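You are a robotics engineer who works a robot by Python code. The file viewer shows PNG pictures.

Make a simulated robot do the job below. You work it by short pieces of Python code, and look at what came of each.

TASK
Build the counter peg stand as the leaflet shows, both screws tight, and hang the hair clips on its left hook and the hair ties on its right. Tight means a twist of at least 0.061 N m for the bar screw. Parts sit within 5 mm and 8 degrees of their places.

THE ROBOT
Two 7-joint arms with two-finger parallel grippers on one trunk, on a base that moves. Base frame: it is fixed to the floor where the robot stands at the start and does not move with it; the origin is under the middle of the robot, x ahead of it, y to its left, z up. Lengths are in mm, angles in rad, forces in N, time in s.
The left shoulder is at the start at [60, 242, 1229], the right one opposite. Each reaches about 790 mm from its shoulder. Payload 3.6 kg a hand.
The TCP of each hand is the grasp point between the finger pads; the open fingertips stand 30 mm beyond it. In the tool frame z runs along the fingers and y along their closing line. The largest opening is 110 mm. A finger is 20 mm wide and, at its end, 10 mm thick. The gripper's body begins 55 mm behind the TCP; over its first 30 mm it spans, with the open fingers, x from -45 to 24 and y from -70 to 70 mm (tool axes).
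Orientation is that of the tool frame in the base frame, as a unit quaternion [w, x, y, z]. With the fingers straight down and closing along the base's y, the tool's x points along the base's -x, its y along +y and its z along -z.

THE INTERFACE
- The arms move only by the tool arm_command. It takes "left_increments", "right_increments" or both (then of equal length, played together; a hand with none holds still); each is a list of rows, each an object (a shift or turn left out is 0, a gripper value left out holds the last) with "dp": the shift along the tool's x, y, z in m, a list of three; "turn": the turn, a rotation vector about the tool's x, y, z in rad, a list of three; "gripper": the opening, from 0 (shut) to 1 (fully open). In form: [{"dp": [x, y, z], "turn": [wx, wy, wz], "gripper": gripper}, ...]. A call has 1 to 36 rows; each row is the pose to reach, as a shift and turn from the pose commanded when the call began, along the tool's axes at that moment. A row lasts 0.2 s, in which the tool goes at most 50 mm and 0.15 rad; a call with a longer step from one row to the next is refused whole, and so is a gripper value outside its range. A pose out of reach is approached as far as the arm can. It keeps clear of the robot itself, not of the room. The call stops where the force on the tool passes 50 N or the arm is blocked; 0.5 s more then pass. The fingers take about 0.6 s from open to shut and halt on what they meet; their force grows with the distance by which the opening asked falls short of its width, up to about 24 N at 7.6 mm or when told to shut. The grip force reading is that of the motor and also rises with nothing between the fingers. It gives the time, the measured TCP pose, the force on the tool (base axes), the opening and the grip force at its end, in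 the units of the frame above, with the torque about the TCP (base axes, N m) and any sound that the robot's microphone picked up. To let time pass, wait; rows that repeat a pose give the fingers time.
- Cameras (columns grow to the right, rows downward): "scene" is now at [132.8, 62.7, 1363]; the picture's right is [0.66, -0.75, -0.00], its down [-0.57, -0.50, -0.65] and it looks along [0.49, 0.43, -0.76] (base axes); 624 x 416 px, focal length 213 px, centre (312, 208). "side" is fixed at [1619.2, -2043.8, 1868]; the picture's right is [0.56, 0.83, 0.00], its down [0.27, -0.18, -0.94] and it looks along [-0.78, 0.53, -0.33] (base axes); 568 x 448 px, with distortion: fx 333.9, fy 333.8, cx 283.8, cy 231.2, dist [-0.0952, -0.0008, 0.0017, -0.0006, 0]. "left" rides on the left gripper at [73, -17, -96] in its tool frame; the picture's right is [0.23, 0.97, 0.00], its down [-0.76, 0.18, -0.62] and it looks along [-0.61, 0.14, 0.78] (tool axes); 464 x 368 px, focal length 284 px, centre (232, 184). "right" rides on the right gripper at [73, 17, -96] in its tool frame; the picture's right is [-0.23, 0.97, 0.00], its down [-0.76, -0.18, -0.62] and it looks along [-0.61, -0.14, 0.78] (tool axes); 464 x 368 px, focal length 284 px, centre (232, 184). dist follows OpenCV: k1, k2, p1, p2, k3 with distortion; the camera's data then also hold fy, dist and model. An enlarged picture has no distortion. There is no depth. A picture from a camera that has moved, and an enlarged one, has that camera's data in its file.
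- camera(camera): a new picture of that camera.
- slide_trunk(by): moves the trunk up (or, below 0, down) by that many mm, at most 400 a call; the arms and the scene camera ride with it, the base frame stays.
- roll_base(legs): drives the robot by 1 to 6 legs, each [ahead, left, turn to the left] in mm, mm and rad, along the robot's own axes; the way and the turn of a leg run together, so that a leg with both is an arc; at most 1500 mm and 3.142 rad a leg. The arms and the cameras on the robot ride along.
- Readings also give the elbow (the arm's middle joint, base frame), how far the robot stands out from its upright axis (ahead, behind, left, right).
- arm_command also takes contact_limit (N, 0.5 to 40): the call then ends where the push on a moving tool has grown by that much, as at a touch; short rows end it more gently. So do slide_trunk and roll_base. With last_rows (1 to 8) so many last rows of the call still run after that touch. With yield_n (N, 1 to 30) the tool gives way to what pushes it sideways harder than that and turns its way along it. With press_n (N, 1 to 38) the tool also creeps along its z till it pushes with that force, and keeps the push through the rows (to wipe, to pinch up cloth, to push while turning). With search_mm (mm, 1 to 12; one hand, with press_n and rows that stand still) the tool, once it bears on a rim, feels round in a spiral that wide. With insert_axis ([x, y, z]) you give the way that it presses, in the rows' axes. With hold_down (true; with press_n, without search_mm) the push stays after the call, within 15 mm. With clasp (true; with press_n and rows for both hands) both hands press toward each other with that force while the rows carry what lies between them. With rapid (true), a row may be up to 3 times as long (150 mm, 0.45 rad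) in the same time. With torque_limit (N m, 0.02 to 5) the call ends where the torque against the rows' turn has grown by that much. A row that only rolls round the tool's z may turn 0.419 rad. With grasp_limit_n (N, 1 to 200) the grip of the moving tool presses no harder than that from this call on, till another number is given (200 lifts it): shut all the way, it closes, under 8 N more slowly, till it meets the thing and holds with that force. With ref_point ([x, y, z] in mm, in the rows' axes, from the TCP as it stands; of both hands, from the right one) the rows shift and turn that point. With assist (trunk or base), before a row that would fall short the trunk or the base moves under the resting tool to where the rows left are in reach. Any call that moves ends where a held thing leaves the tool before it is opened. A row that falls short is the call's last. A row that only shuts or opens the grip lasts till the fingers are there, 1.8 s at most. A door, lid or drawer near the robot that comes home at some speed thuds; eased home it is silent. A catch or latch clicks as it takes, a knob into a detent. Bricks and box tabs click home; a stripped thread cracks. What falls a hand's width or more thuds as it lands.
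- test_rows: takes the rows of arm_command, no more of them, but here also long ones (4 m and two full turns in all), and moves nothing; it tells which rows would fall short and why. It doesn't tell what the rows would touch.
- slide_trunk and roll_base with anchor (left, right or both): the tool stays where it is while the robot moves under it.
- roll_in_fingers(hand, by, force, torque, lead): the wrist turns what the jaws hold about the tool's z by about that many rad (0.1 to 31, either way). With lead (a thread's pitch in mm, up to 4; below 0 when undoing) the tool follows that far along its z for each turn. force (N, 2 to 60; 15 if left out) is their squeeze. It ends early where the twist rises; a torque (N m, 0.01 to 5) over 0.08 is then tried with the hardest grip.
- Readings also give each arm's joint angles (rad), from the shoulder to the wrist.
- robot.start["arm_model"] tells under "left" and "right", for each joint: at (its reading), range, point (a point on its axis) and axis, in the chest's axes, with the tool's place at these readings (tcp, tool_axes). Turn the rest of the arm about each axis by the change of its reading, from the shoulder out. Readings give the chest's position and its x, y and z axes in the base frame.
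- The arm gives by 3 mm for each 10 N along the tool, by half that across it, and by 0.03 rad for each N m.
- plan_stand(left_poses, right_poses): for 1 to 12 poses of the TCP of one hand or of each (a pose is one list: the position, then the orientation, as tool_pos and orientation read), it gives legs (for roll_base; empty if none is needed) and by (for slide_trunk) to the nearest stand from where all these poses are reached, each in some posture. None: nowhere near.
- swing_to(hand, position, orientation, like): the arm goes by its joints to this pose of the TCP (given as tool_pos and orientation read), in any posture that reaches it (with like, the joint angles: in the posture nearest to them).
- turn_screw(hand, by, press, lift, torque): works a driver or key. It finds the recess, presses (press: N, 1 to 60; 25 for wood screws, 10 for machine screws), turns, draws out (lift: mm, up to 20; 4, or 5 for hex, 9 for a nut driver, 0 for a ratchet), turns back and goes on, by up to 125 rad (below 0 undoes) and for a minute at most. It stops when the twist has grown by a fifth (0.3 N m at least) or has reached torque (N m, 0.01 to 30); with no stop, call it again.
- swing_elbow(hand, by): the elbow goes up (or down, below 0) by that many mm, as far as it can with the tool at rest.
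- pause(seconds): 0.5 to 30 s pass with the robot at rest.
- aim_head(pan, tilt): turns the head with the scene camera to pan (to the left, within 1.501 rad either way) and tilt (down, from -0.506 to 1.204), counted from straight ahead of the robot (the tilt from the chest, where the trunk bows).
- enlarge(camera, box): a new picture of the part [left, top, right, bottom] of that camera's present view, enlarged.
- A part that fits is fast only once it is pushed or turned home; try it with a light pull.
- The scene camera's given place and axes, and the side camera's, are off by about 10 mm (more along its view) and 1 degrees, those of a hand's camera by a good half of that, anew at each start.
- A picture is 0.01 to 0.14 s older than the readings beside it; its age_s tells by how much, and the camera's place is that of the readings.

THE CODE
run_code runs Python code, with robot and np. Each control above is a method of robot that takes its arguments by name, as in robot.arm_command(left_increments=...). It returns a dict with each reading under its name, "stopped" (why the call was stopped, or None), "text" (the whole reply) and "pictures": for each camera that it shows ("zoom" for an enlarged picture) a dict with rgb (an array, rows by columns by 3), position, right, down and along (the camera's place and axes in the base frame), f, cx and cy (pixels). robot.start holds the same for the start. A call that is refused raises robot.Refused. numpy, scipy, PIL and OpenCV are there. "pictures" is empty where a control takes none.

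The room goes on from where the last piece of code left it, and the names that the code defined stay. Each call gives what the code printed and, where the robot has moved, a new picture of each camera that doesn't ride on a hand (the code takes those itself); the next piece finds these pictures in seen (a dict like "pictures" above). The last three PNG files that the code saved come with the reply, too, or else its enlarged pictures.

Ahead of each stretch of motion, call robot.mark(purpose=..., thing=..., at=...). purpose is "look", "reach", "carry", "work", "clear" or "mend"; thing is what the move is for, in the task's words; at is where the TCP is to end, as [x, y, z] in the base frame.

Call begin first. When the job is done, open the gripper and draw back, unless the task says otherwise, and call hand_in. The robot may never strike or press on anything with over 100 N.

Request:
begin()

```text
The code runs in /workdir/runs/start0.
clock: 0.0
left_tool_pos: [328.1, 361.1, 1160.6]
left_orientation: [0.0, -0.001, 1.0, 0.0]
left_wrist_force: [-0.4, 0.0, 0.5]
left_wrist_torque: [-0.04, 0.02, 0.0]
left_gripper_width: 110.1
left_gripper_force: 0.0
left_joint angles: [1.604, 1.412, -1.03, 2.229, 2.861, -2.524, 1.871]
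left_elbow: [138.1, 546.9, 1241.1]
right_tool_pos: [474.4, 23.7, 1062.4]
right_orientation: [0.0, 0.0, 1.0, 0.0]
right_wrist_force: [0.3, 0.4, -0.2]
right_wrist_torque: [-0.05, 0.01, 0.0]
right_gripper_width: 109.7
right_gripper_force: 0.1
right_joint angles: [1.902, 0.093, -1.791, 1.424, -1.836, 1.691, -2.368]
right_elbow: [364.2, -243.5, 1291.0]
trunk travel left (down, up): [-344.0, 419.0]
robot x, y, heading: [-0.3, -1.8, -0.0]
stands out: [534.0, 270.0, 615.0, 307.0]
chest position: [40.3, 1.4, 1231.1]
chest axes: [[0.9938, 0.0, -0.1111], [0.0, 1.0, -0.0002], [0.1111, 0.0002, 0.9938]]
head pan, tilt: [0.723, 0.86]
at 0 s; pictures: scene, side
```

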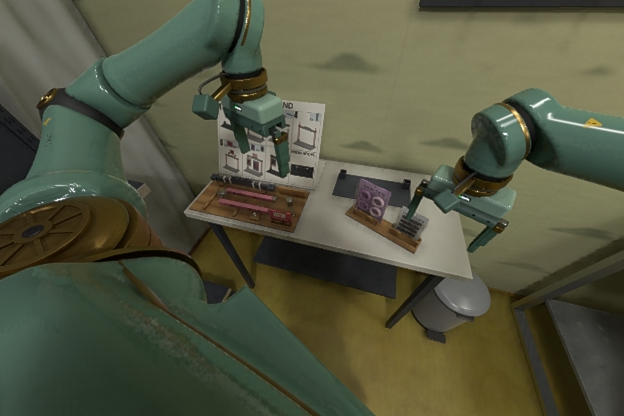

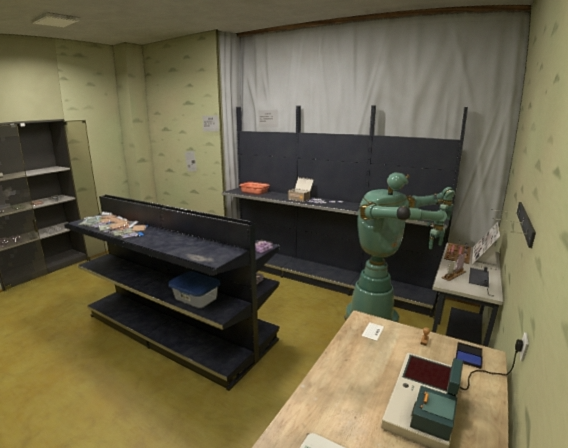

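```python
from PIL import Image
import os
print(robot.start.keys())
print(robot.start['arm_model'])
def sv(p,name): Image.fromarray(p['rgb']).save(name)
def zoom(cam,box,name=None):
    r=robot.enlarge(camera=cam,box=box); p=r['pictures']['zoom']
    if name: sv(p,name)
    return p
z1=zoom('scene',[210,95,330,195],'z1.png')
z2=zoom('scene',[185,160,315,240],'z2.png')
z3=zoom('scene',[320,160,440,260],'z3.png')
print({k:(v if k!='rgb' else v.shape) for k,v in z1.items()})
```

```text
dict_keys(['stopped', 'text', 'clock', 'left_tool_pos', 'left_orientation', 'left_wrist_force', 'left_wrist_torque', 'left_gripper_width', 'left_gripper_force', 'left_joint angles', 'left_elbow', 'right_tool_pos', 'right_orientation', 'right_wrist_force', 'right_wrist_torque', 'right_gripper_width', 'right_gripper_force', 'right_joint angles', 'right_elbow', 'trunk travel left (down, up)', 'robot x, y, heading', 'stands out', 'chest position', 'chest axes', 'head pan, tilt', 'pictures', 'arm_model'])
{'left': {'at': [1.60396, 1.41215, -1.0294, 2.22896, 2.8599, -2.52305, 1.87099], 'range': [[-1.15192, 2.96706], [-0.40143, 2.56563], [-2.56563, 2.56563], [0.03491, 2.51327], [-2.86234, 2.86234], [-2.86234, 2.86234], [-3.00197, 3.00197]], 'point': [[19.4, 173.4, 0.2], [19.4, 241.5, 0.3], [34.2, 333.9, 0.8], [92.8, 545.6, 17.8], [162.7, 500.4, 67.0], [272.2, 361.1, 150.5], [278.4, 361.1, 95.9]], 'axis': [[0.0, -1.0, -0.0002], [-0.0336, -0.0002, 0.9994], [-0.1579, -0.9874, -0.0055], [0.5374, -0.0813, -0.8394], [-0.5588, 0.7112, -0.4266], [-0.8785, 0.2552, 0.4038], [-0.1125, 0.0004, 0.9937]], 'slides': [False, False, False, False, False, False, False], 'tcp': [293.6, 361.1, -38.3], 'tool_axes': [[-0.9937, -0.0013, -0.1125], [-0.0012, 1.0, -0.0005], [0.1125, -0.0004, -0.9937]]}, 'right': {'at': [1.90189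, 0.09285, -1.79123, 1.42384, -1.83539, 1.69157, -2.36894], 'range': [[-1.15192, 2.96706], [-0.40143, 2.56563], [-2.56563, 2.56563], [0.03491, 2.51327], [-2.86234, 2.86234], [-2.86234, 2.86234], [-3.00197, 3.00197]], 'point': [[19.4, -173.9, 0.2], [19.4, -242.0, 0.2], [107.5, -250.6, 30.5], [317.7, -242.6, 96.1], [371.2, -162.1, 94.5], [428.6, 23.5, 69.4], [434.7, 23.5, 14.8]], 'axis': [[0.0, -1.0, -0.0002], [0.3255, 0.0002, -0.9455], [0.9415, -0.0928, 0.3241], [-0.2985, 0.2175, 0.9293], [0.2929, 0.9476, -0.1277], [-0.545, 0.6203, -0.564], [0.1112, 0.0004, -0.9938]], 'slides': [False, False, False, False, False, False, False], 'tcp': [449.7, 23.6, -119.4], 'tool_axes': [[-0.9938, 0.0001, -0.1112], [0.0, 1.0, 0.0004], [0.1112, 0.0004, -0.9938]]}}
{'position': array([ 132.8,   62.7, 1363. ]), 'right': array([ 6.608e-01, -7.505e-01, -2.000e-04]), 'down': array([-0.5691, -0.501 , -0.6521]), 'along': array([ 0.4893,  0.431 , -0.7582]), 'f': 886.1, 'cx': 486.7, 'cy': 470.1, 'age_s': 0.086, 'rgb': (416, 624, 3)}
at 0 s; pictures: z1.png, z2.png, z3.png
```

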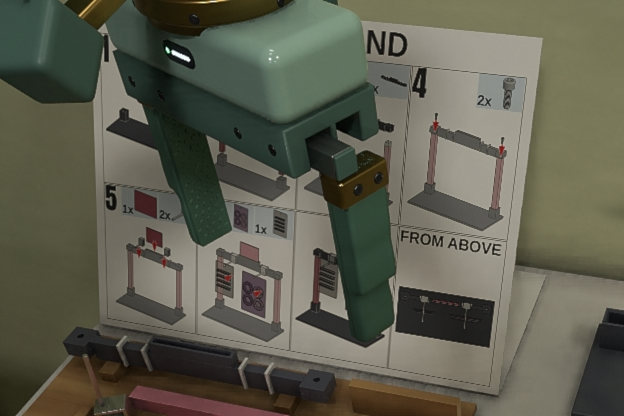

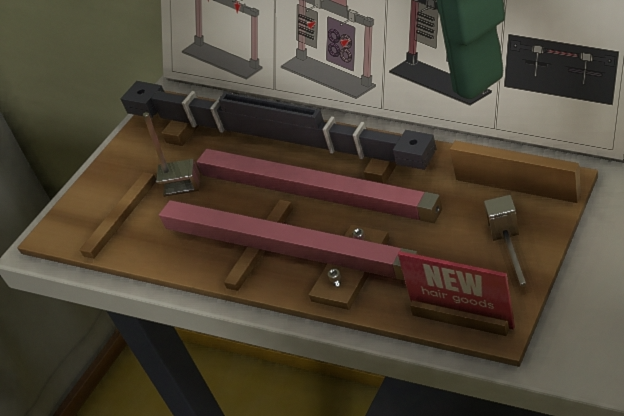

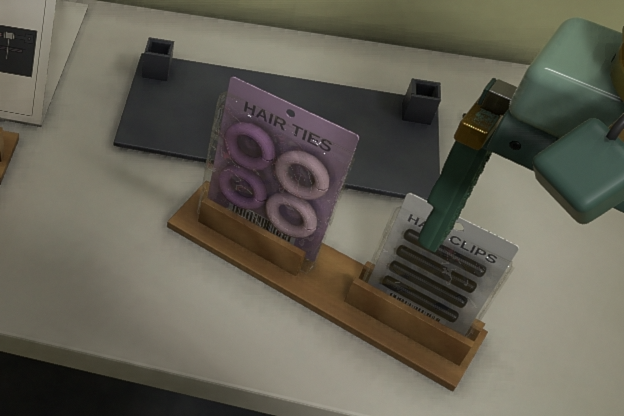

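```python
pl=robot.camera(camera='left')['pictures']['left']; sv(pl,'l.png')
pr=robot.camera(camera='right')['pictures']['right']; sv(pr,'r.png')
for p in (pl,pr): print({k:(v if k!='rgb' else v.shape) for k,v in p.items()})
zs=zoom('side',[420,210,520,310],'zs.png')
```

```text
{'position': array([ 255.8,  344.5, 1255.3]), 'right': array([-2.293e-01,  9.734e-01, -8.000e-04]), 'down': array([0.7602, 0.1796, 0.6244]), 'along': array([ 0.6079,  0.1425, -0.7811]), 'f': 283.8, 'cx': 232.0, 'cy': 184.0, 'age_s': 0.108, 'rgb': (368, 464, 3)}
{'position': array([ 402.1,   41.3, 1159. ]), 'right': array([2.284e-01, 9.735e-01, 3.000e-04]), 'down': array([ 0.7622, -0.179 ,  0.6221]), 'along': array([ 0.6058, -0.1419, -0.7829]), 'f': 283.8, 'cx': 232.0, 'cy': 184.0, 'age_s': 0.093, 'rgb': (368, 464, 3)}
at 0 s; pictures: l.png, r.png, zs.png
```

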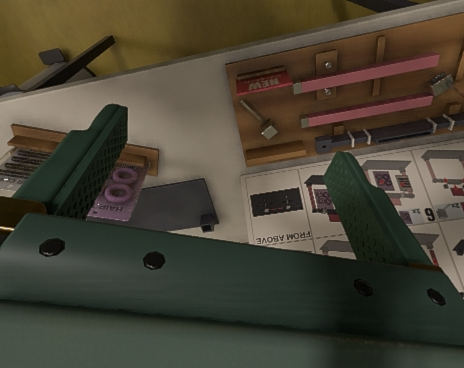

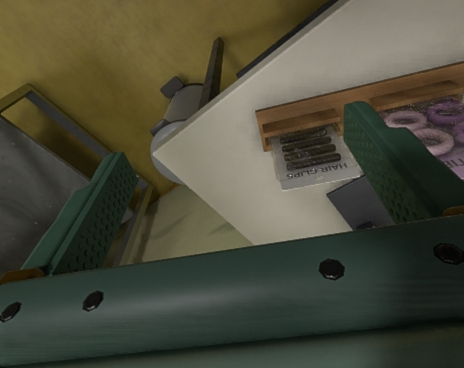

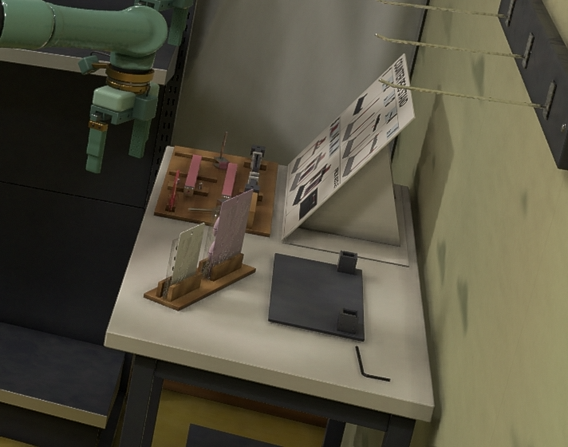

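```python
def svr(p,name): Image.fromarray(p['rgb'][::-1,::-1].copy()).save(name)
a=zoom('left',[235,140,355,250]); svr(a,'a.png')
b=zoom('left',[350,130,464,270]); svr(b,'b.png')
c=zoom('left',[220,20,464,180]); svr(c,'c.png')
```

```text
at 0 s; pictures: a.png, b.png, c.png
```

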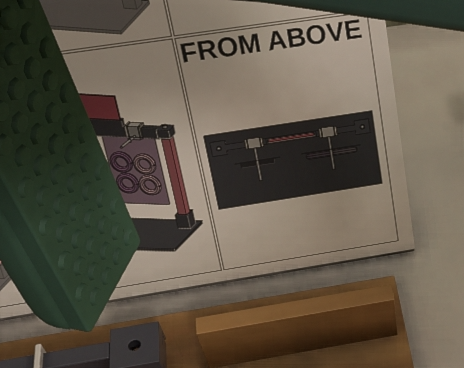

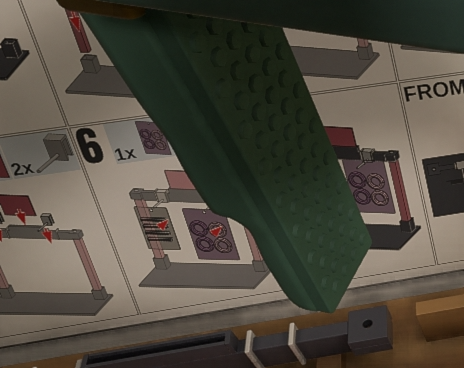

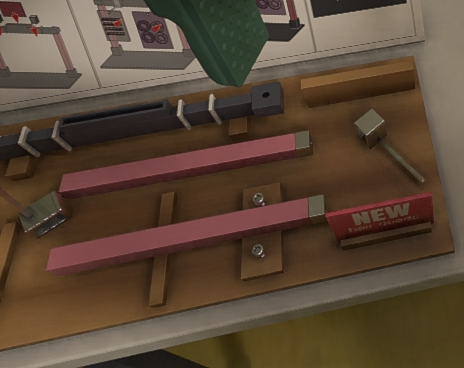

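```python
import cv2
from scipy.spatial.transform import Rotation as Rot
np.set_printoptions(precision=1,suppress=True,linewidth=150)
def ray(p,u,v):
    d=p['along']+p['right']*(u-p['cx'])/p['f']+p['down']*(v-p['cy'])/p.get('fy',p['f'])
    return np.array(p['position'],float),d/np.linalg.norm(d)
def onz(p,u,v,z):
    o,d=ray(p,u,v); return o+d*(z-o[2])/d[2]
def tri(*obs):
    A=np.zeros((3,3));b=np.zeros(3);rs=[ray(*o) for o in obs]
    for o,d in rs:
        M=np.eye(3)-np.outer(d,d);A+=M;b+=M@o
    x=np.linalg.solve(A,b)
    return x,[round(float(np.linalg.norm(np.cross(x-o,d))),1) for o,d in rs]
def proj(p,X):
    d=np.array(X,float)-p['position']; z=d@p['along']
    return np.array([p['cx']+p['f']*(d@p['right'])/z,p['cy']+p.get('fy',p['f'])*(d@p['down'])/z])
s0=robot.start['pictures']['scene']
def R_(p,u,v): 
    h,w=p['rgb'].shape[:2]; return (p,w-1-u,h-1-v)
print('tray FR',tri((z2,521,362),R_(c,456,252)))
print('tray BR',tri((z2,597,170),R_(c,413,57)))
print('bar hole R',tri((z2,414,142),R_(c,267,95)))
print('screw near',tri((z2,334,274),R_(c,258,250)))
print('screw far',tri((z2,357,232),R_(c,258,198)))
print('table FR',tri((s0,472,278),(pr,153,150)))
print('holder FR',tri((z3,455,390),(pr,256,111)))
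print('base FR',tri((z3,113,145),(pl,204,178)))
for uv in [(185,213),(472,278),(456,182),(322,159)]: print(onz(s0,*uv,800))
```

```text
tray FR (array([383.3, 361.3, 797.6]), [0.6, 0.6])
tray BR (array([557.3, 445.5, 796.1]), [4.9, 4.9])
bar hole R (array([479.2, 571.2, 801.3]), [4.0, 4.0])
screw near (array([350.5, 520.5, 790.3]), [0.7, 0.7])
screw far (array([390. , 540.9, 788.3]), [0.9, 0.9])
table FR (array([ 569.7, -102.5,  835. ]), [4.1, 4.1])
holder FR (array([571.3,  37.4, 787.5]), [1.4, 1.4])
base FR (array([598.1, 369. , 803.2]), [5.9, 5.9])
[192.5 693.6 800. ]
[ 595.1 -109.4  800. ]
[966.8  50.1 800. ]
[735.6 535.7 800. ]
at 0 s; pictures: none, as the robot has not moved
```

```python
def up(p,name,k=2,rot=False):
    im=p['rgb'][::-1,::-1] if rot else p['rgb']
    Image.fromarray(im.copy()).resize((int(im.shape[1]*k),int(im.shape[0]*k)),Image.LANCZOS).save(name)
z4=zoom('scene',[195,170,255,210]); up(z4,'a.png',1.5)
z5=zoom('scene',[250,187,310,227]); up(z5,'b.png',1.5)
z6=zoom('side',[440,235,510,300]); up(z6,'c.png',1.5)
```

```text
at 0 s; pictures: a.png, b.png, c.png
```

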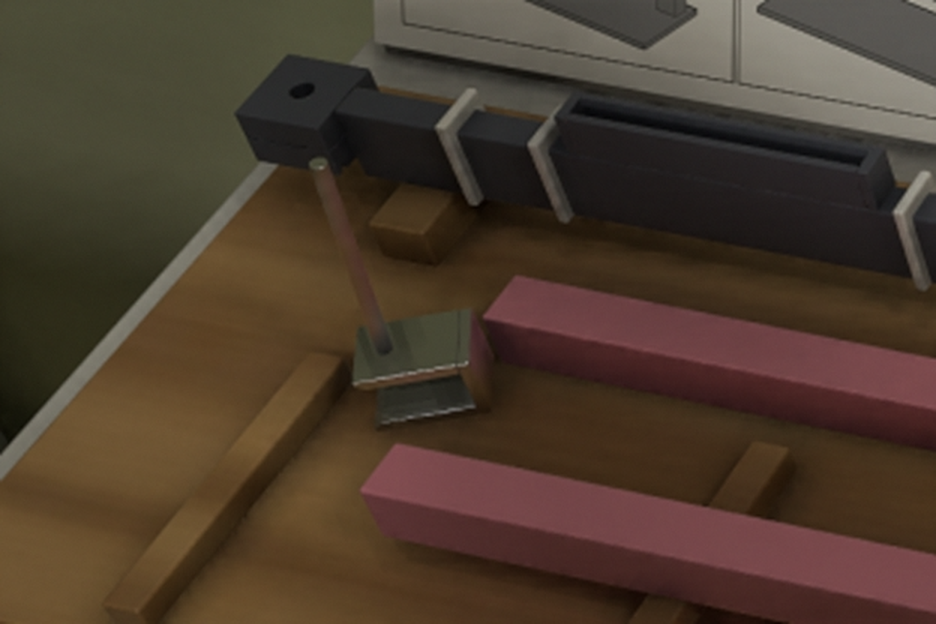

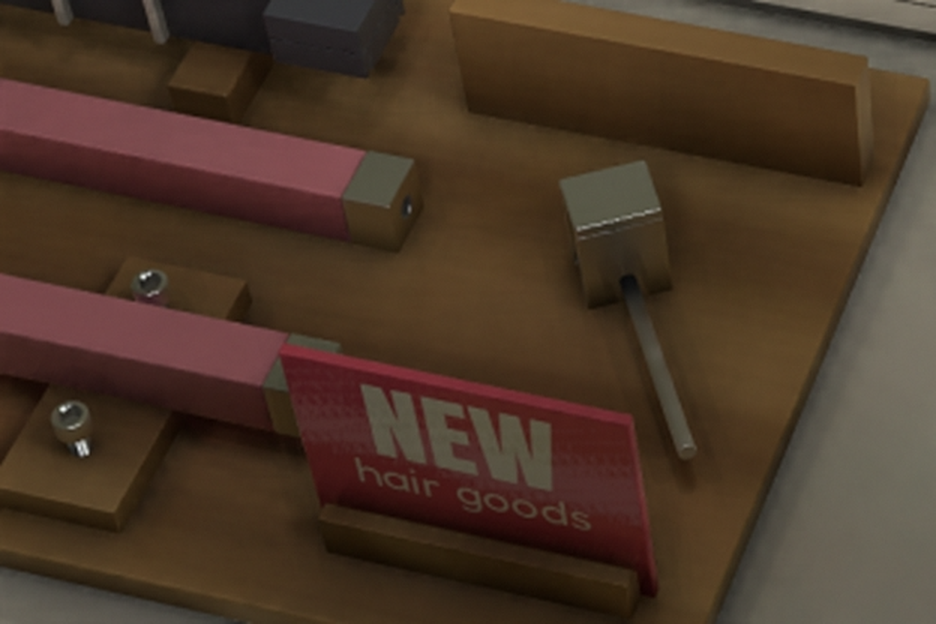

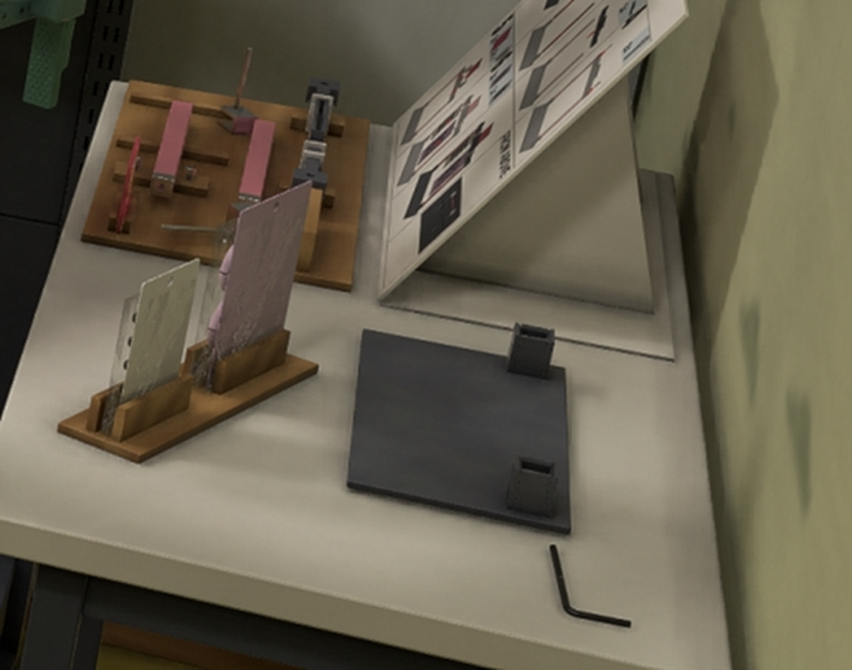

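```python
def Z(p,u,v,k=1.5): return (p,(u+.5)/k-.5,(v+.5)/k-.5)
pts={
'base FL':[(z3,113,145),(pl,204,178),Z(z6,364,330)],
'sockL':[(z3,159,47),Z(z6,534,329)],
'sockR':[(z3,425,89),Z(z6,537,466)],
'trayFR':[(z2,521,362),R_(c,456,252),Z(z6,82,237)],
'trayBR':[(z2,597,170),R_(c,413,57),Z(z6,350,285)],
'holderFR':[(z3,455,390),(pr,256,111),Z(z6,58,428)],
'tiehole':[(z3,290,113),Z(z6,277,206)],
'hooktip':[Z(z4,318,163),Z(z6,248,49)],
}
th=0.465
Rz=lambda a:np.array([[np.cos(a),-np.sin(a),0],[np.sin(a),np.cos(a),0],[0,0,1]])
for k,v in pts.items():
    x,e=tri(*v); print(k,x,e,Rz(-th)@x)
for z in (770,785):
  A=[onz(s0,*uv,z) for uv in [(185,213),(472,278),(456,182),(322,159)]]
  print(z,[Rz(-th)@a_ for a_ in A], np.arctan2(*(A[1]-A[0])[[0,1]]*[1,-1]))
```

```text
base FL [583.6 362.9 817. ] [3.8, 10.2, 6.5] [684.4  62.7 817. ]
sockL [679.5 388.1 846.9] [0.0, 0.0] [781.4  42.2 846.9]
sockR [782.2 181.1 845. ] [4.0, 4.0] [ 780.3 -188.8  845. ]
trayFR [372.  353.2 815.8] [3.0, 9.6, 10.5] [490.9 148.9 815.8]
trayBR [537.6 433.2 818.4] [3.4, 10.7, 7.6] [674.8 146.1 818.4]
holderFR [548.1  34.5 815.7] [5.7, 9.5, 13.1] [ 505.4 -214.9  815.7]
tiehole [570.  214.7 948.6] [3.3, 3.3] [605.8 -63.7 948.6]
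hooktip [317.2 646.9 894.7] [2.0, 2.0] [573.6 436.  894.7]
770 [array([501. , 562.3, 770. ]), array([ 500.7, -383.9,  770. ]), array([ 926.1, -409.3,  770. ]), array([937.8, 157.1, 770. ])] 0.4647265546247945
785 [array([492., 548., 785.]), array([ 491.8, -374.3,  785. ]), array([ 906.4, -399.1,  785. ]), array([917.8, 153. , 785. ])] 0.46472655462479445
at 0 s; pictures: none, as the robot has not moved
```

```python
TH=0.465; RT=Rz(TH)
def B(p): return RT@np.array(p,float)      # table-aligned -> base
def T(p): return RT.T@np.array(p,float)
def rv(v): return Rot.from_rotvec(np.array(v,float)).as_matrix()
RD=np.diag([-1.,1,-1])
def Rdown(yaw): return Rz(yaw)@RD            # in T frame
def q_of(RTf):
    x,y,z,w=Rot.from_matrix(RT@RTf).as_quat(); return [w,x,y,z]
def R_of(q): return RT.T@Rot.from_quat([q[1],q[2],q[3],q[0]]).as_matrix()
def pose(p,R): return [float(x) for x in B(p)]+[float(x) for x in q_of(R)]
d=np.radians
L=[pose([574,436,825],Rdown(0)),pose([640,380,835],Rdown(d(-90))),pose([545,305,835],Rdown(0)),
   pose([790,42,1070],Rdown(d(-45))),pose([790,-190,1070],Rdown(d(-45))),pose([790,-75,1140],Rdown(d(-90)))]
Rr=[pose([605,-64,940],Rdown(d(60))),pose([560,-190,920],Rdown(d(60))),pose([750,-20,1040],Rdown(d(90)))]
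print(robot.plan_stand(left_poses=L,right_poses=Rr)['text'])
print(robot.plan_stand(left_poses=L[:4],right_poses=Rr)['text'])
```

```text
legs: None
by: None
legs: [[300.0, 150.0, 0.0], [0.0, 0.0, 0.262]]
by: 0.0
at 0 s; pictures: scene, side
```

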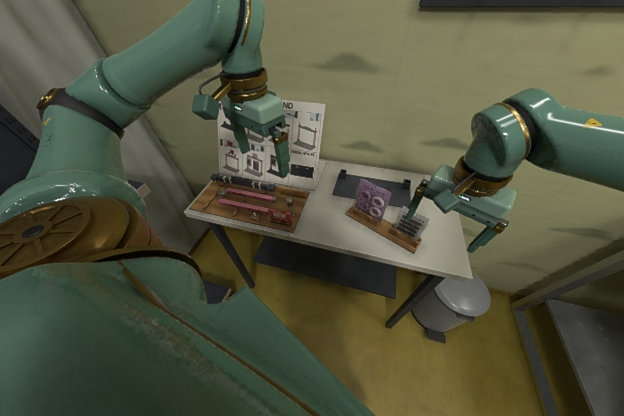

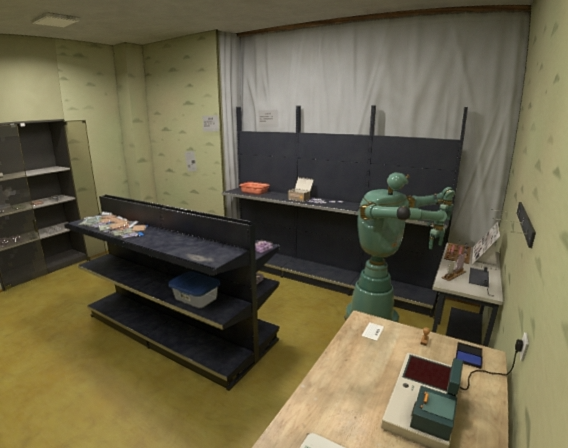

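```python
zb=zoom('side',[330,160,520,350]); up(zb,'a.png',2)
zc=zoom('scene',[180,190,480,340]); up(zc,'b.png',1.5)
from scipy.optimize import least_squares
AM=robot.start['arm_model']
def fk_chest(h,q,links=False):
    m=AM[h]; R=np.eye(3); t=np.zeros(3); P=[]
    for i in range(7):
        ax=np.array(m['axis'][i]);ax=ax/np.linalg.norm(ax);pt=np.array(m['point'][i])
        P.append(R@pt+t)
        Ri=rv(ax*(q[i]-m['at'][i])); t=t+R@(pt-Ri@pt); R=R@Ri
    p=R@np.array(m['tcp'])+t; Rt=R@np.array(m['tool_axes']).T
    return (p,Rt,P) if links else (p,Rt)
st=robot.start
def chest(r):
    return T(r['chest position']), RT.T@np.array(r['chest axes']).T
cp,cR=chest(st)
for h in('left','right'):
    p,R=fk_chest(h,st[h+'_joint angles']); print(B(cp+cR@p),st[h+'_tool_pos']); print(np.round(cR@R,3).tolist(),np.round(R_of(st[h+'_orientation']),3).tolist())
print({k:(v if k!='rgb' else v.shape) for k,v in zb.items()})
for X in ([0,0,0],[0,0,300],[0,0,600],[0,0,800],B([270,0,0]),B([270,0,200]),B([-270,0,200]),B([480,0,800]),B([480,0,200])): print(X,proj(zb,X)*2)
```

```text
[ 327.7  362.5 1160.2] [328.1, 361.1, 1160.6]
[[-0.894, 0.448, 0.0], [0.448, 0.894, -0.0], [-0.0, -0.0, -1.0]] [[-0.895, 0.447, 0.0], [0.447, 0.895, 0.0], [0.0, 0.0, -1.0]]
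[ 474.1   25.  1062.6] [474.4, 23.7, 1062.4]
[[-0.894, 0.449, 0.001], [0.449, 0.894, 0.0], [-0.001, 0.001, -1.0]] [[-0.894, 0.448, 0.0], [0.448, 0.894, 0.0], [0.0, 0.0, -1.0]]
{'position': array([ 1619.2, -2043.8,  1868. ]), 'right': array([0.6, 0.8, 0. ]), 'down': array([ 0.3, -0.2, -0.9]), 'along': array([-0.8,  0.5, -0.3]), 'f': 733.3, 'cx': -45.7, 'cy': 167.3, 'age_s': 0.08, 'rgb': (447, 568, 3)}
[0, 0, 0] [297.1 805.7]
[0, 0, 300] [310.4 676.7]
[0, 0, 600] [324.7 538.4]
[0, 0, 800] [334.8 440.7]
[241.3 121.1   0. ] [435.9 848.7]
[241.3 121.1 200. ] [448.4 760.9]
[-241.3 -121.1  200. ] [175.1 683.7]
[429.  215.2 800. ] [620.7 495.6]
[429.  215.2 200. ] [568.4 794.7]
at 0 s; pictures: a.png, b.png
```

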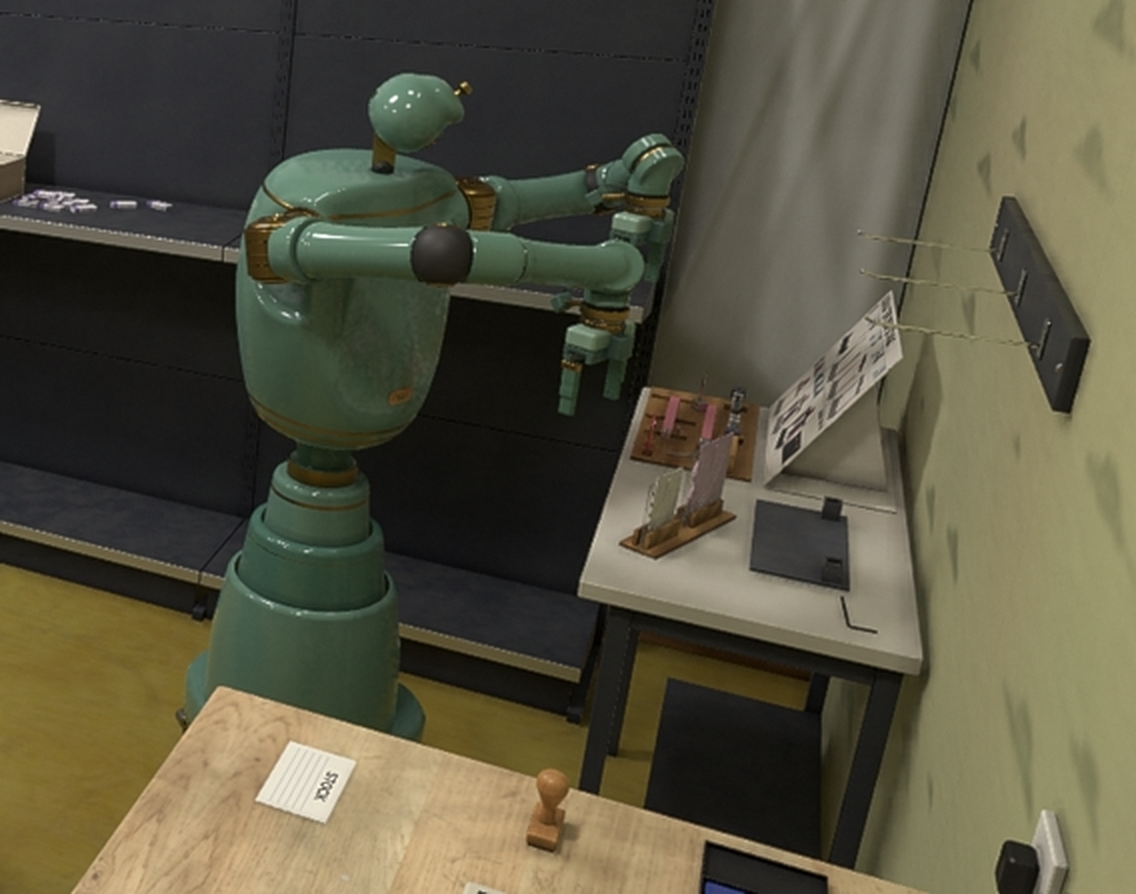

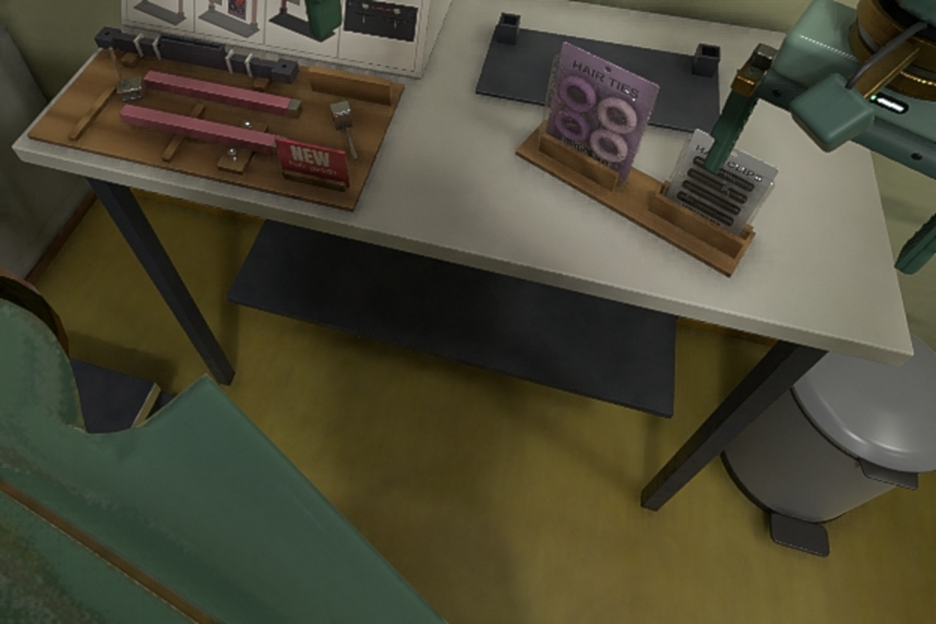

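```python
phi=0.215; disp=B([265,-20,0])[:2]-np.array([-0.3,-1.8])
V=np.array([[np.sin(phi)/phi,-(1-np.cos(phi))/phi],[(1-np.cos(phi))/phi,np.sin(phi)/phi]])
al=np.linalg.solve(V,disp); print(al)
robot.mark(purpose='reach',thing='peg stand parts on the table',at=[489,523,1160])
r=robot.roll_base(legs=[[float(al[0]),float(al[1]),phi]])
print(r['text']); last=r
```

```text
[256.2  75.9]
clock: 3.7
left_tool_pos: [491.8, 525.2, 1160.2]
left_orientation: [0.0, -0.107, 0.994, 0.001]
left_wrist_force: [-0.9, -0.1, -0.1]
left_wrist_torque: [-0.02, 0.0, -0.01]
left_gripper_width: 110.1
left_gripper_force: 0.0
left_joint angles: [1.604, 1.412, -1.03, 2.229, 2.861, -2.524, 1.871]
left_elbow: [263.9, 662.7, 1238.7]
right_tool_pos: [705.2, 224.1, 1061.3]
right_orientation: [-0.001, -0.106, 0.994, 0.0]
right_wrist_force: [0.2, 0.0, -0.3]
right_wrist_torque: [-0.01, 0.01, 0.01]
right_gripper_width: 109.7
right_gripper_force: 0.1
right_joint angles: [1.901, 0.093, -1.792, 1.422, -1.836, 1.691, -2.37]
right_elbow: [658.2, -58.4, 1289.2]
trunk travel left (down, up): [-344.0, 419.0]
robot x, y, heading: [244.6, 101.6, 0.216]
stands out: [534.0, 296.0, 615.0, 307.0]
chest position: [285.5, 110.3, 1230.7]
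chest axes: [[0.9714, 0.2099, -0.1111], [-0.2112, 0.9775, 0.0001], [0.1087, 0.0233, 0.9938]]
head pan, tilt: [0.723, 0.86]
at 4 s; pictures: scene, side
```

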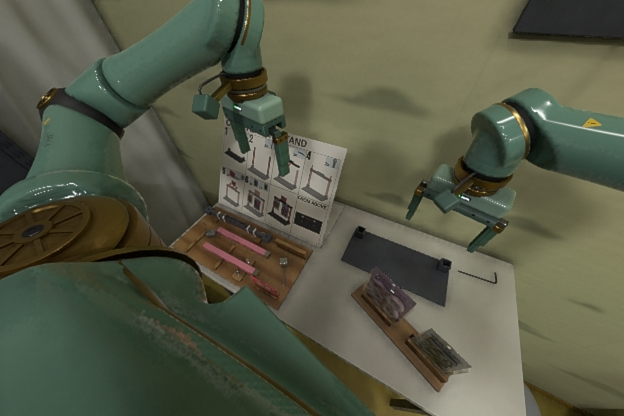

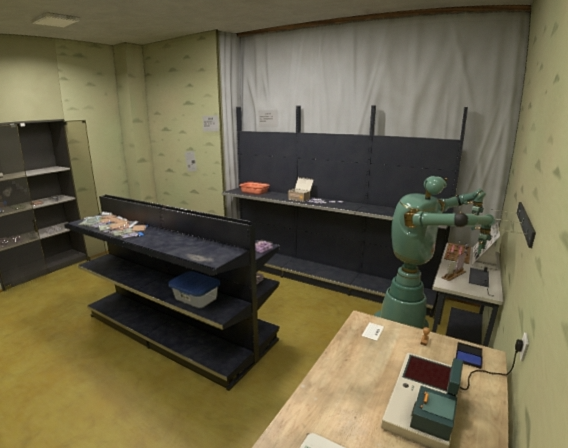

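```python
s1=seen['scene']
y1=zoom('scene',[212,128,352,250]); up(y1,'a.png',2)
pl1=robot.camera(camera='left')['pictures']['left']
pr1=robot.camera(camera='right')['pictures']['right']
PL1=zoom('left',[0,0,464,368]);
up(pl1,'b.png',2,True); up(pr1,'c.png',2,True)
```

```text
at 4 s; pictures: a.png, b.png, c.png
```

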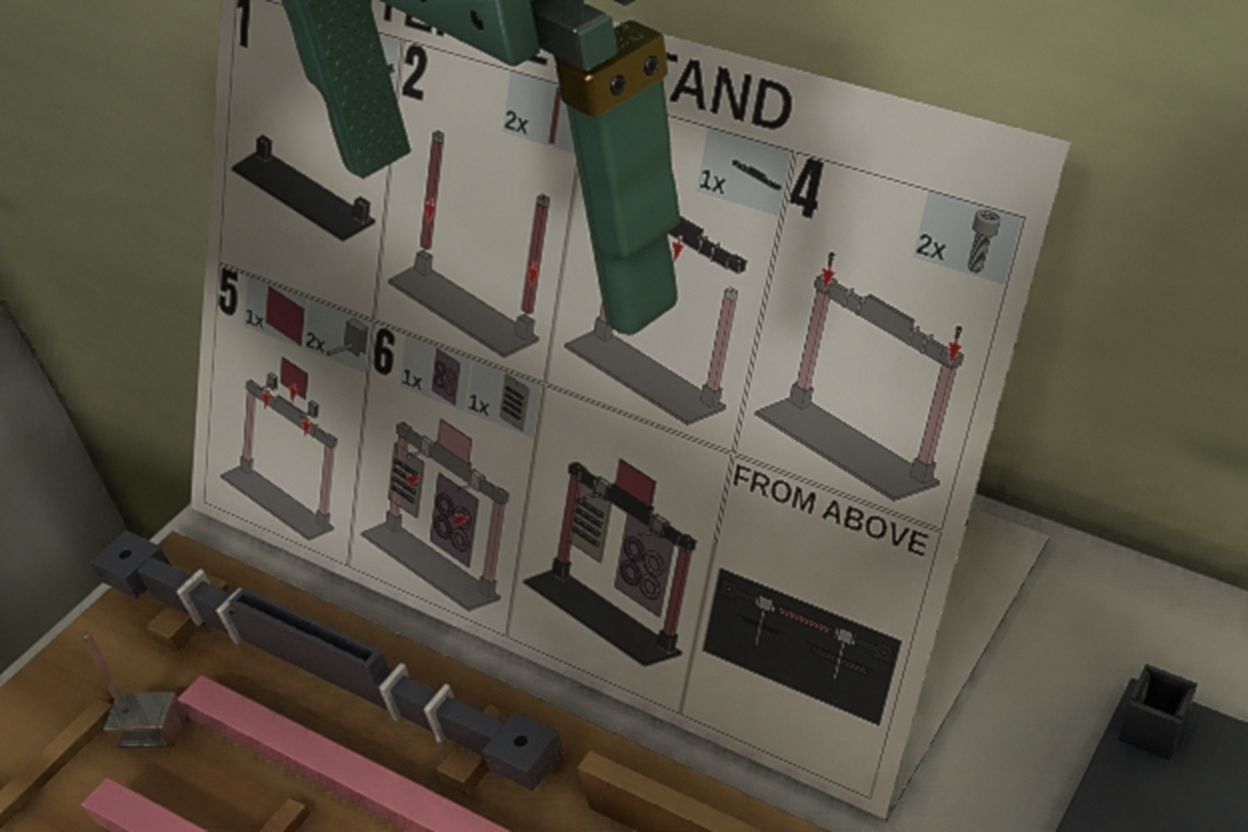

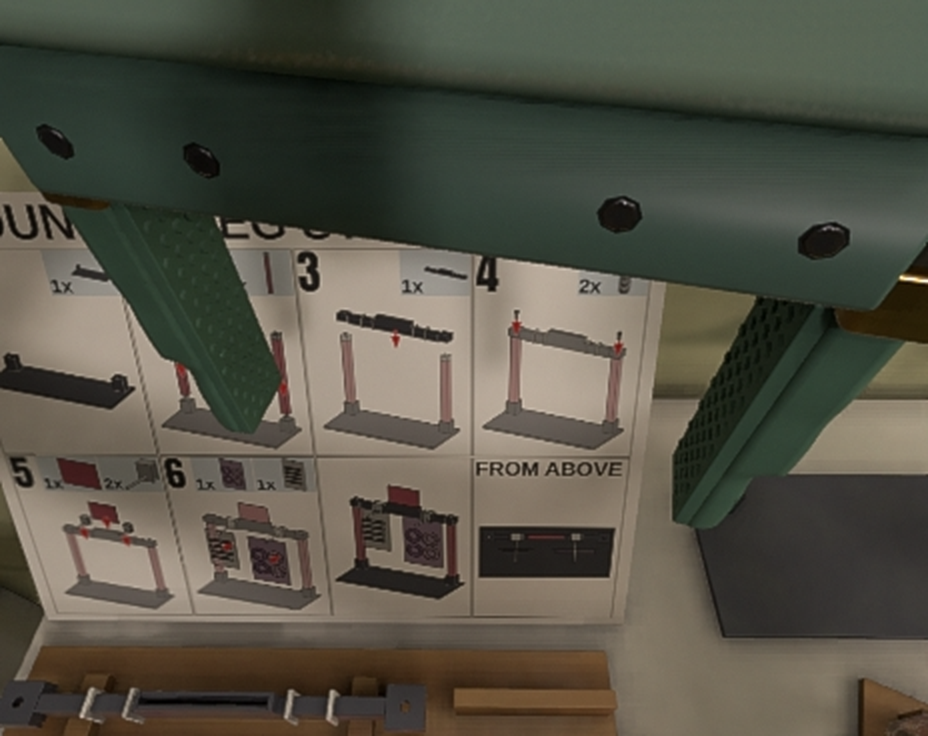

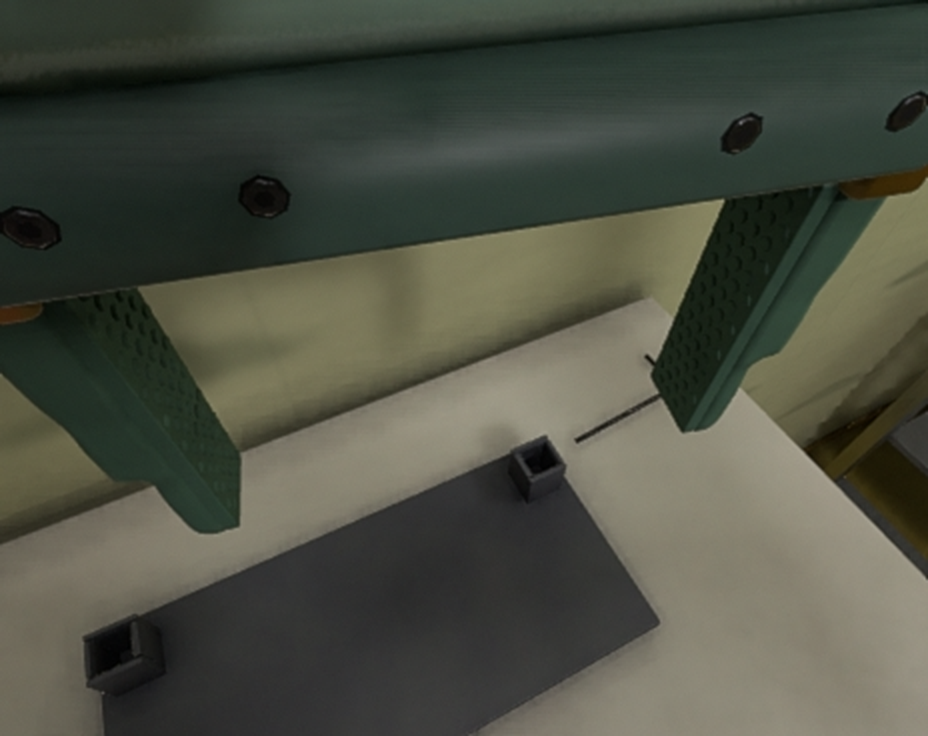

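```python
e1=zoom('left',[150,70,230,135]); up(e1,'a.png',2,True)
e2=zoom('left',[222,62,304,135]); up(e2,'b.png',2,True)
e3=zoom('left',[150,140,304,245]); up(e3,'c.png',2.5,True)
```

```text
at 4 s; pictures: a.png, b.png, c.png
```

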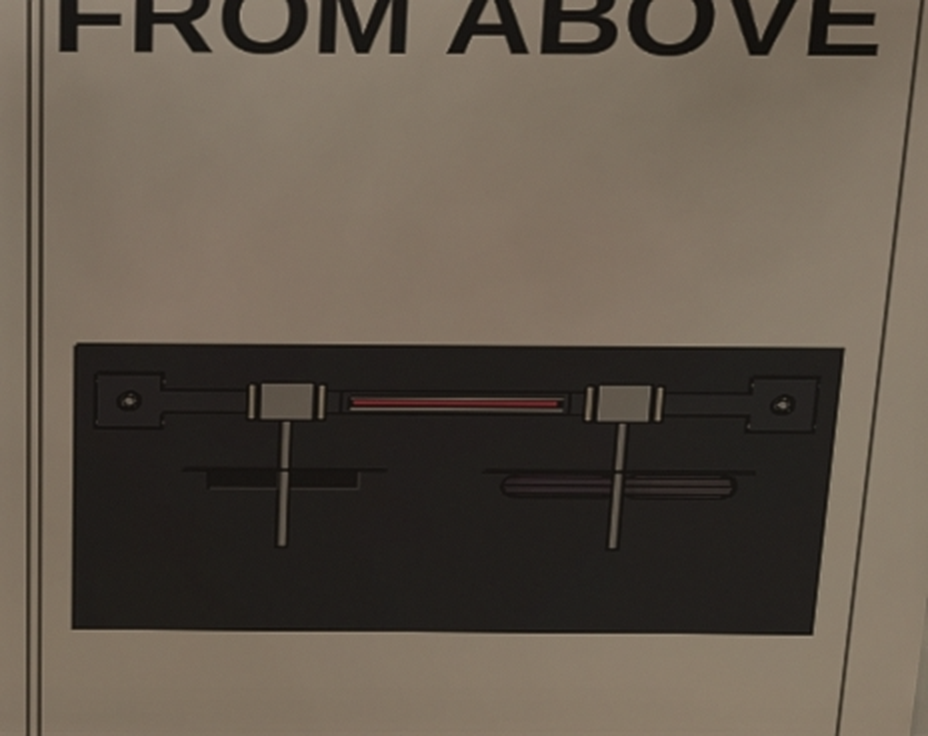

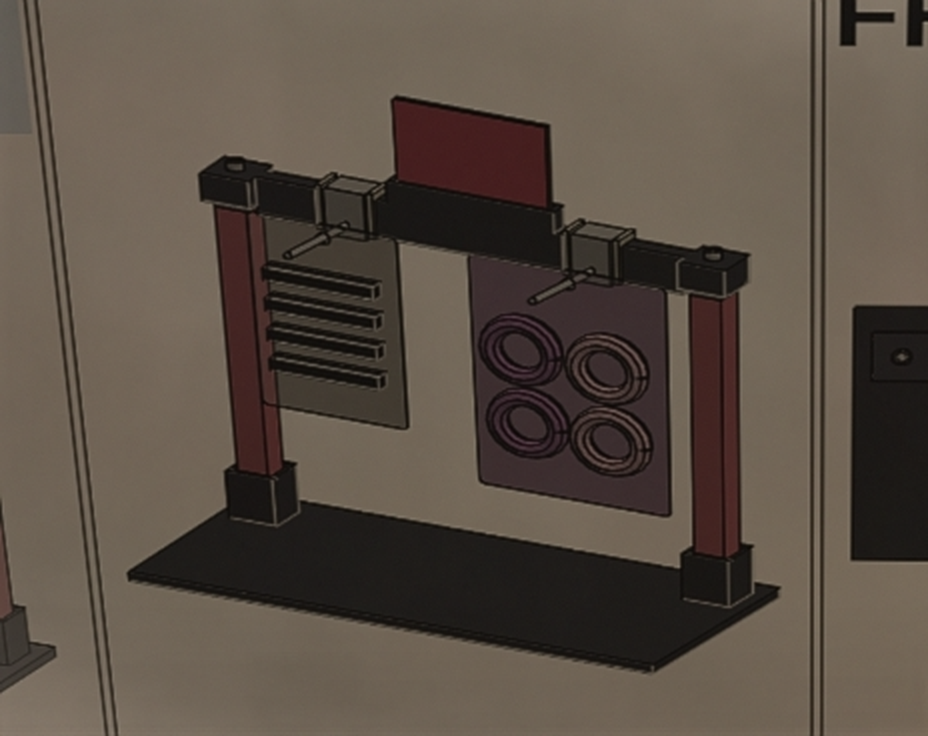

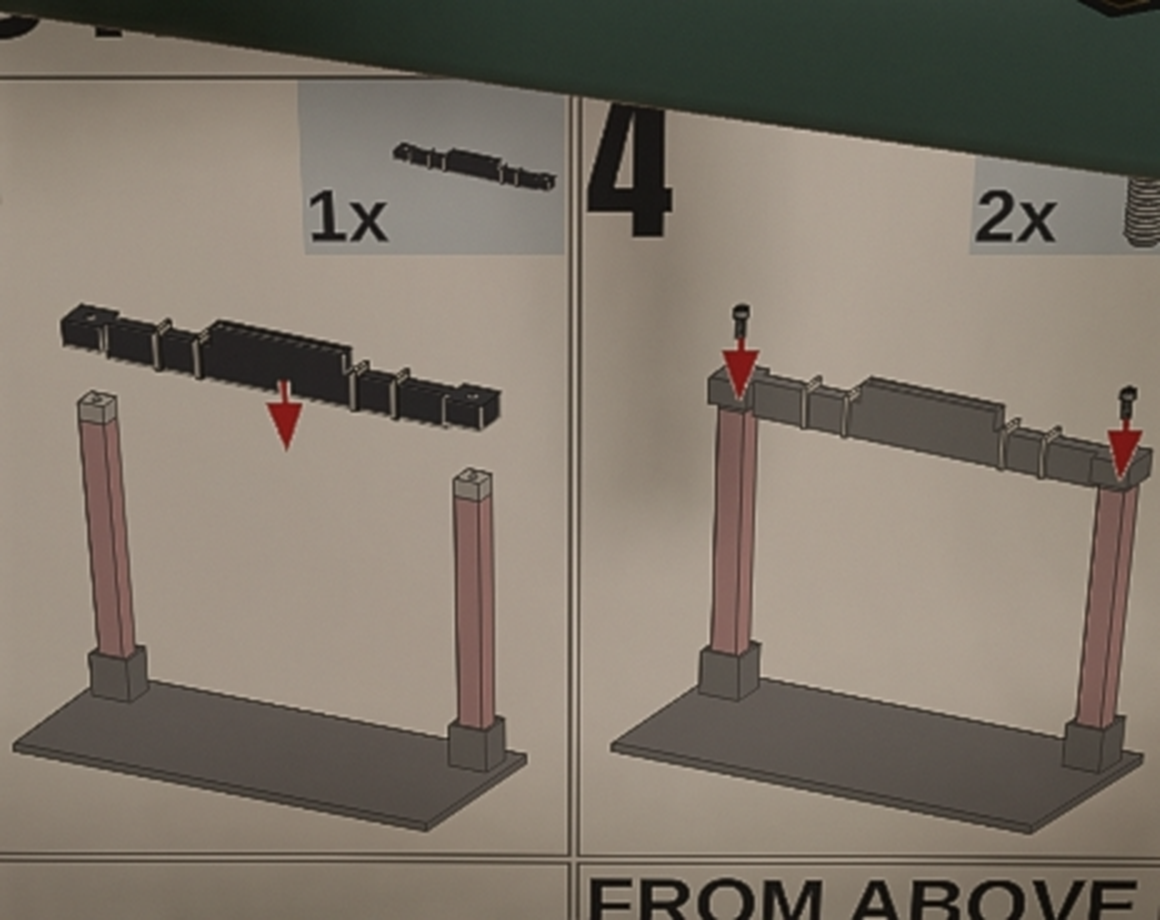

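```python
import time
from PIL import ImageDraw
SIZE={'scene':(624,416),'left':(464,368),'right':(464,368),'side':(568,448)}
VIEWS={}
CAL={c:np.zeros(6) for c in SIZE}     # shift (mm) and turn (rad) in the camera's own axes
class View:
    def __init__(s,cam,p,img,f,cx,cy):
        s.cam=cam; s.p0=T(p['position']); M=RT.T@np.array([p['right'],p['down'],p['along']]).T
        U,_,Vt=np.linalg.svd(M); s.R0=U@Vt; s.img=img; s.f=f; s.cx=cx; s.cy=cy; s.adj=np.zeros(6)
    def pose(s,cal=None,adj=None):
        c=(CAL[s.cam] if cal is None else cal)+(s.adj if adj is None else adj)
        return s.p0+s.R0@c[:3], s.R0@rv(c[3:])
    def proj(s,X,cal=None,adj=None):
        p,R=s.pose(cal,adj); d=(np.array(X,float)-p)@R
        return np.stack([s.cx+s.f*d[...,0]/d[...,2],s.cy+s.f*d[...,1]/d[...,2]],-1)
    def ray(s,u,v):
        p,R=s.pose(); d=R@np.array([(u-s.cx)/s.f,(v-s.cy)/s.f,1]); return p,d/np.linalg.norm(d)
    def plane(s,u,v,val,ax=2):
        o,d=s.ray(u,v); return o+d*(val-o[ax])/d[ax]
def snap(name,cam,box=None,k=4):
    W,H=SIZE[cam]; box=box or [0,0,W,H]
    tw,th=W/k,H/k
    nx=int(np.ceil((box[2]-box[0])/(tw-2)-0.1)); ny=int(np.ceil((box[3]-box[1])/(th-2)-0.1))
    f0={'scene':213.0,'left':283.8,'right':283.8,'side':333.9}[cam]
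    ow,oh=int((box[2]-box[0])*k),int((box[3]-box[1])*k)
    img=np.zeros((oh,ow,3),np.uint8); F=f0*k; CX=(W/2-box[0])*k; CY=(H/2-box[1])*k
    for j in range(max(ny,1)):
        for i in range(max(nx,1)):
            l=int(round(min(max(box[0]+i*(tw-2),0),W-tw))); t=int(round(min(max(box[1]+j*(th-2),0),H-th)))
            p=robot.enlarge(camera=cam,box=[l,t,min(W,int(round(l+tw))),min(H,int(round(t+th)))])['pictures']['zoom']
            s=F/p['f']; M=np.array([[s,0,CX-s*p['cx']+0.5*s-0.5],[0,s,CY-s*p['cy']+0.5*s-0.5]])
            w=cv2.warpAffine(p['rgb'],M,(ow,oh),flags=cv2.INTER_CUBIC,borderMode=cv2.BORDER_REPLICATE)
            m=cv2.warpAffine(np.ones(p['rgb'].shape[:2],np.uint8),M,(ow,oh),flags=cv2.INTER_NEAREST)>0
            img[m]=w[m]
    v=View(cam,p,img,F,CX-0.5,CY-0.5); VIEWS[name]=v   # pixel-index coordinates
    if cam in('left','right'):
        v.tp=T(last[cam+'_tool_pos']); v.tR=R_of(last[cam+'_orientation']); v.w=last[cam+'_gripper_width']
    return v
t0=time.time()
S1=snap('S1','scene',[170,128,530,400],5); print(time.time()-t0)
L1=snap('L1','left',[0,0,464,270],4); print(time.time()-t0)
R1=snap('R1','right',[0,0,464,270],4); print(time.time()-t0)
for n,v in (('a',S1),('b',L1),('c',R1)): Image.fromarray(v.img).save(n+'.png'); print(v.img.shape)
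```

```text
9.403086185455322
16.055283069610596
22.88638138771057
(1360, 1800, 3)
(1080, 1856, 3)
(1080, 1856, 3)
at 4 s; pictures: a.png, b.png, c.png
```

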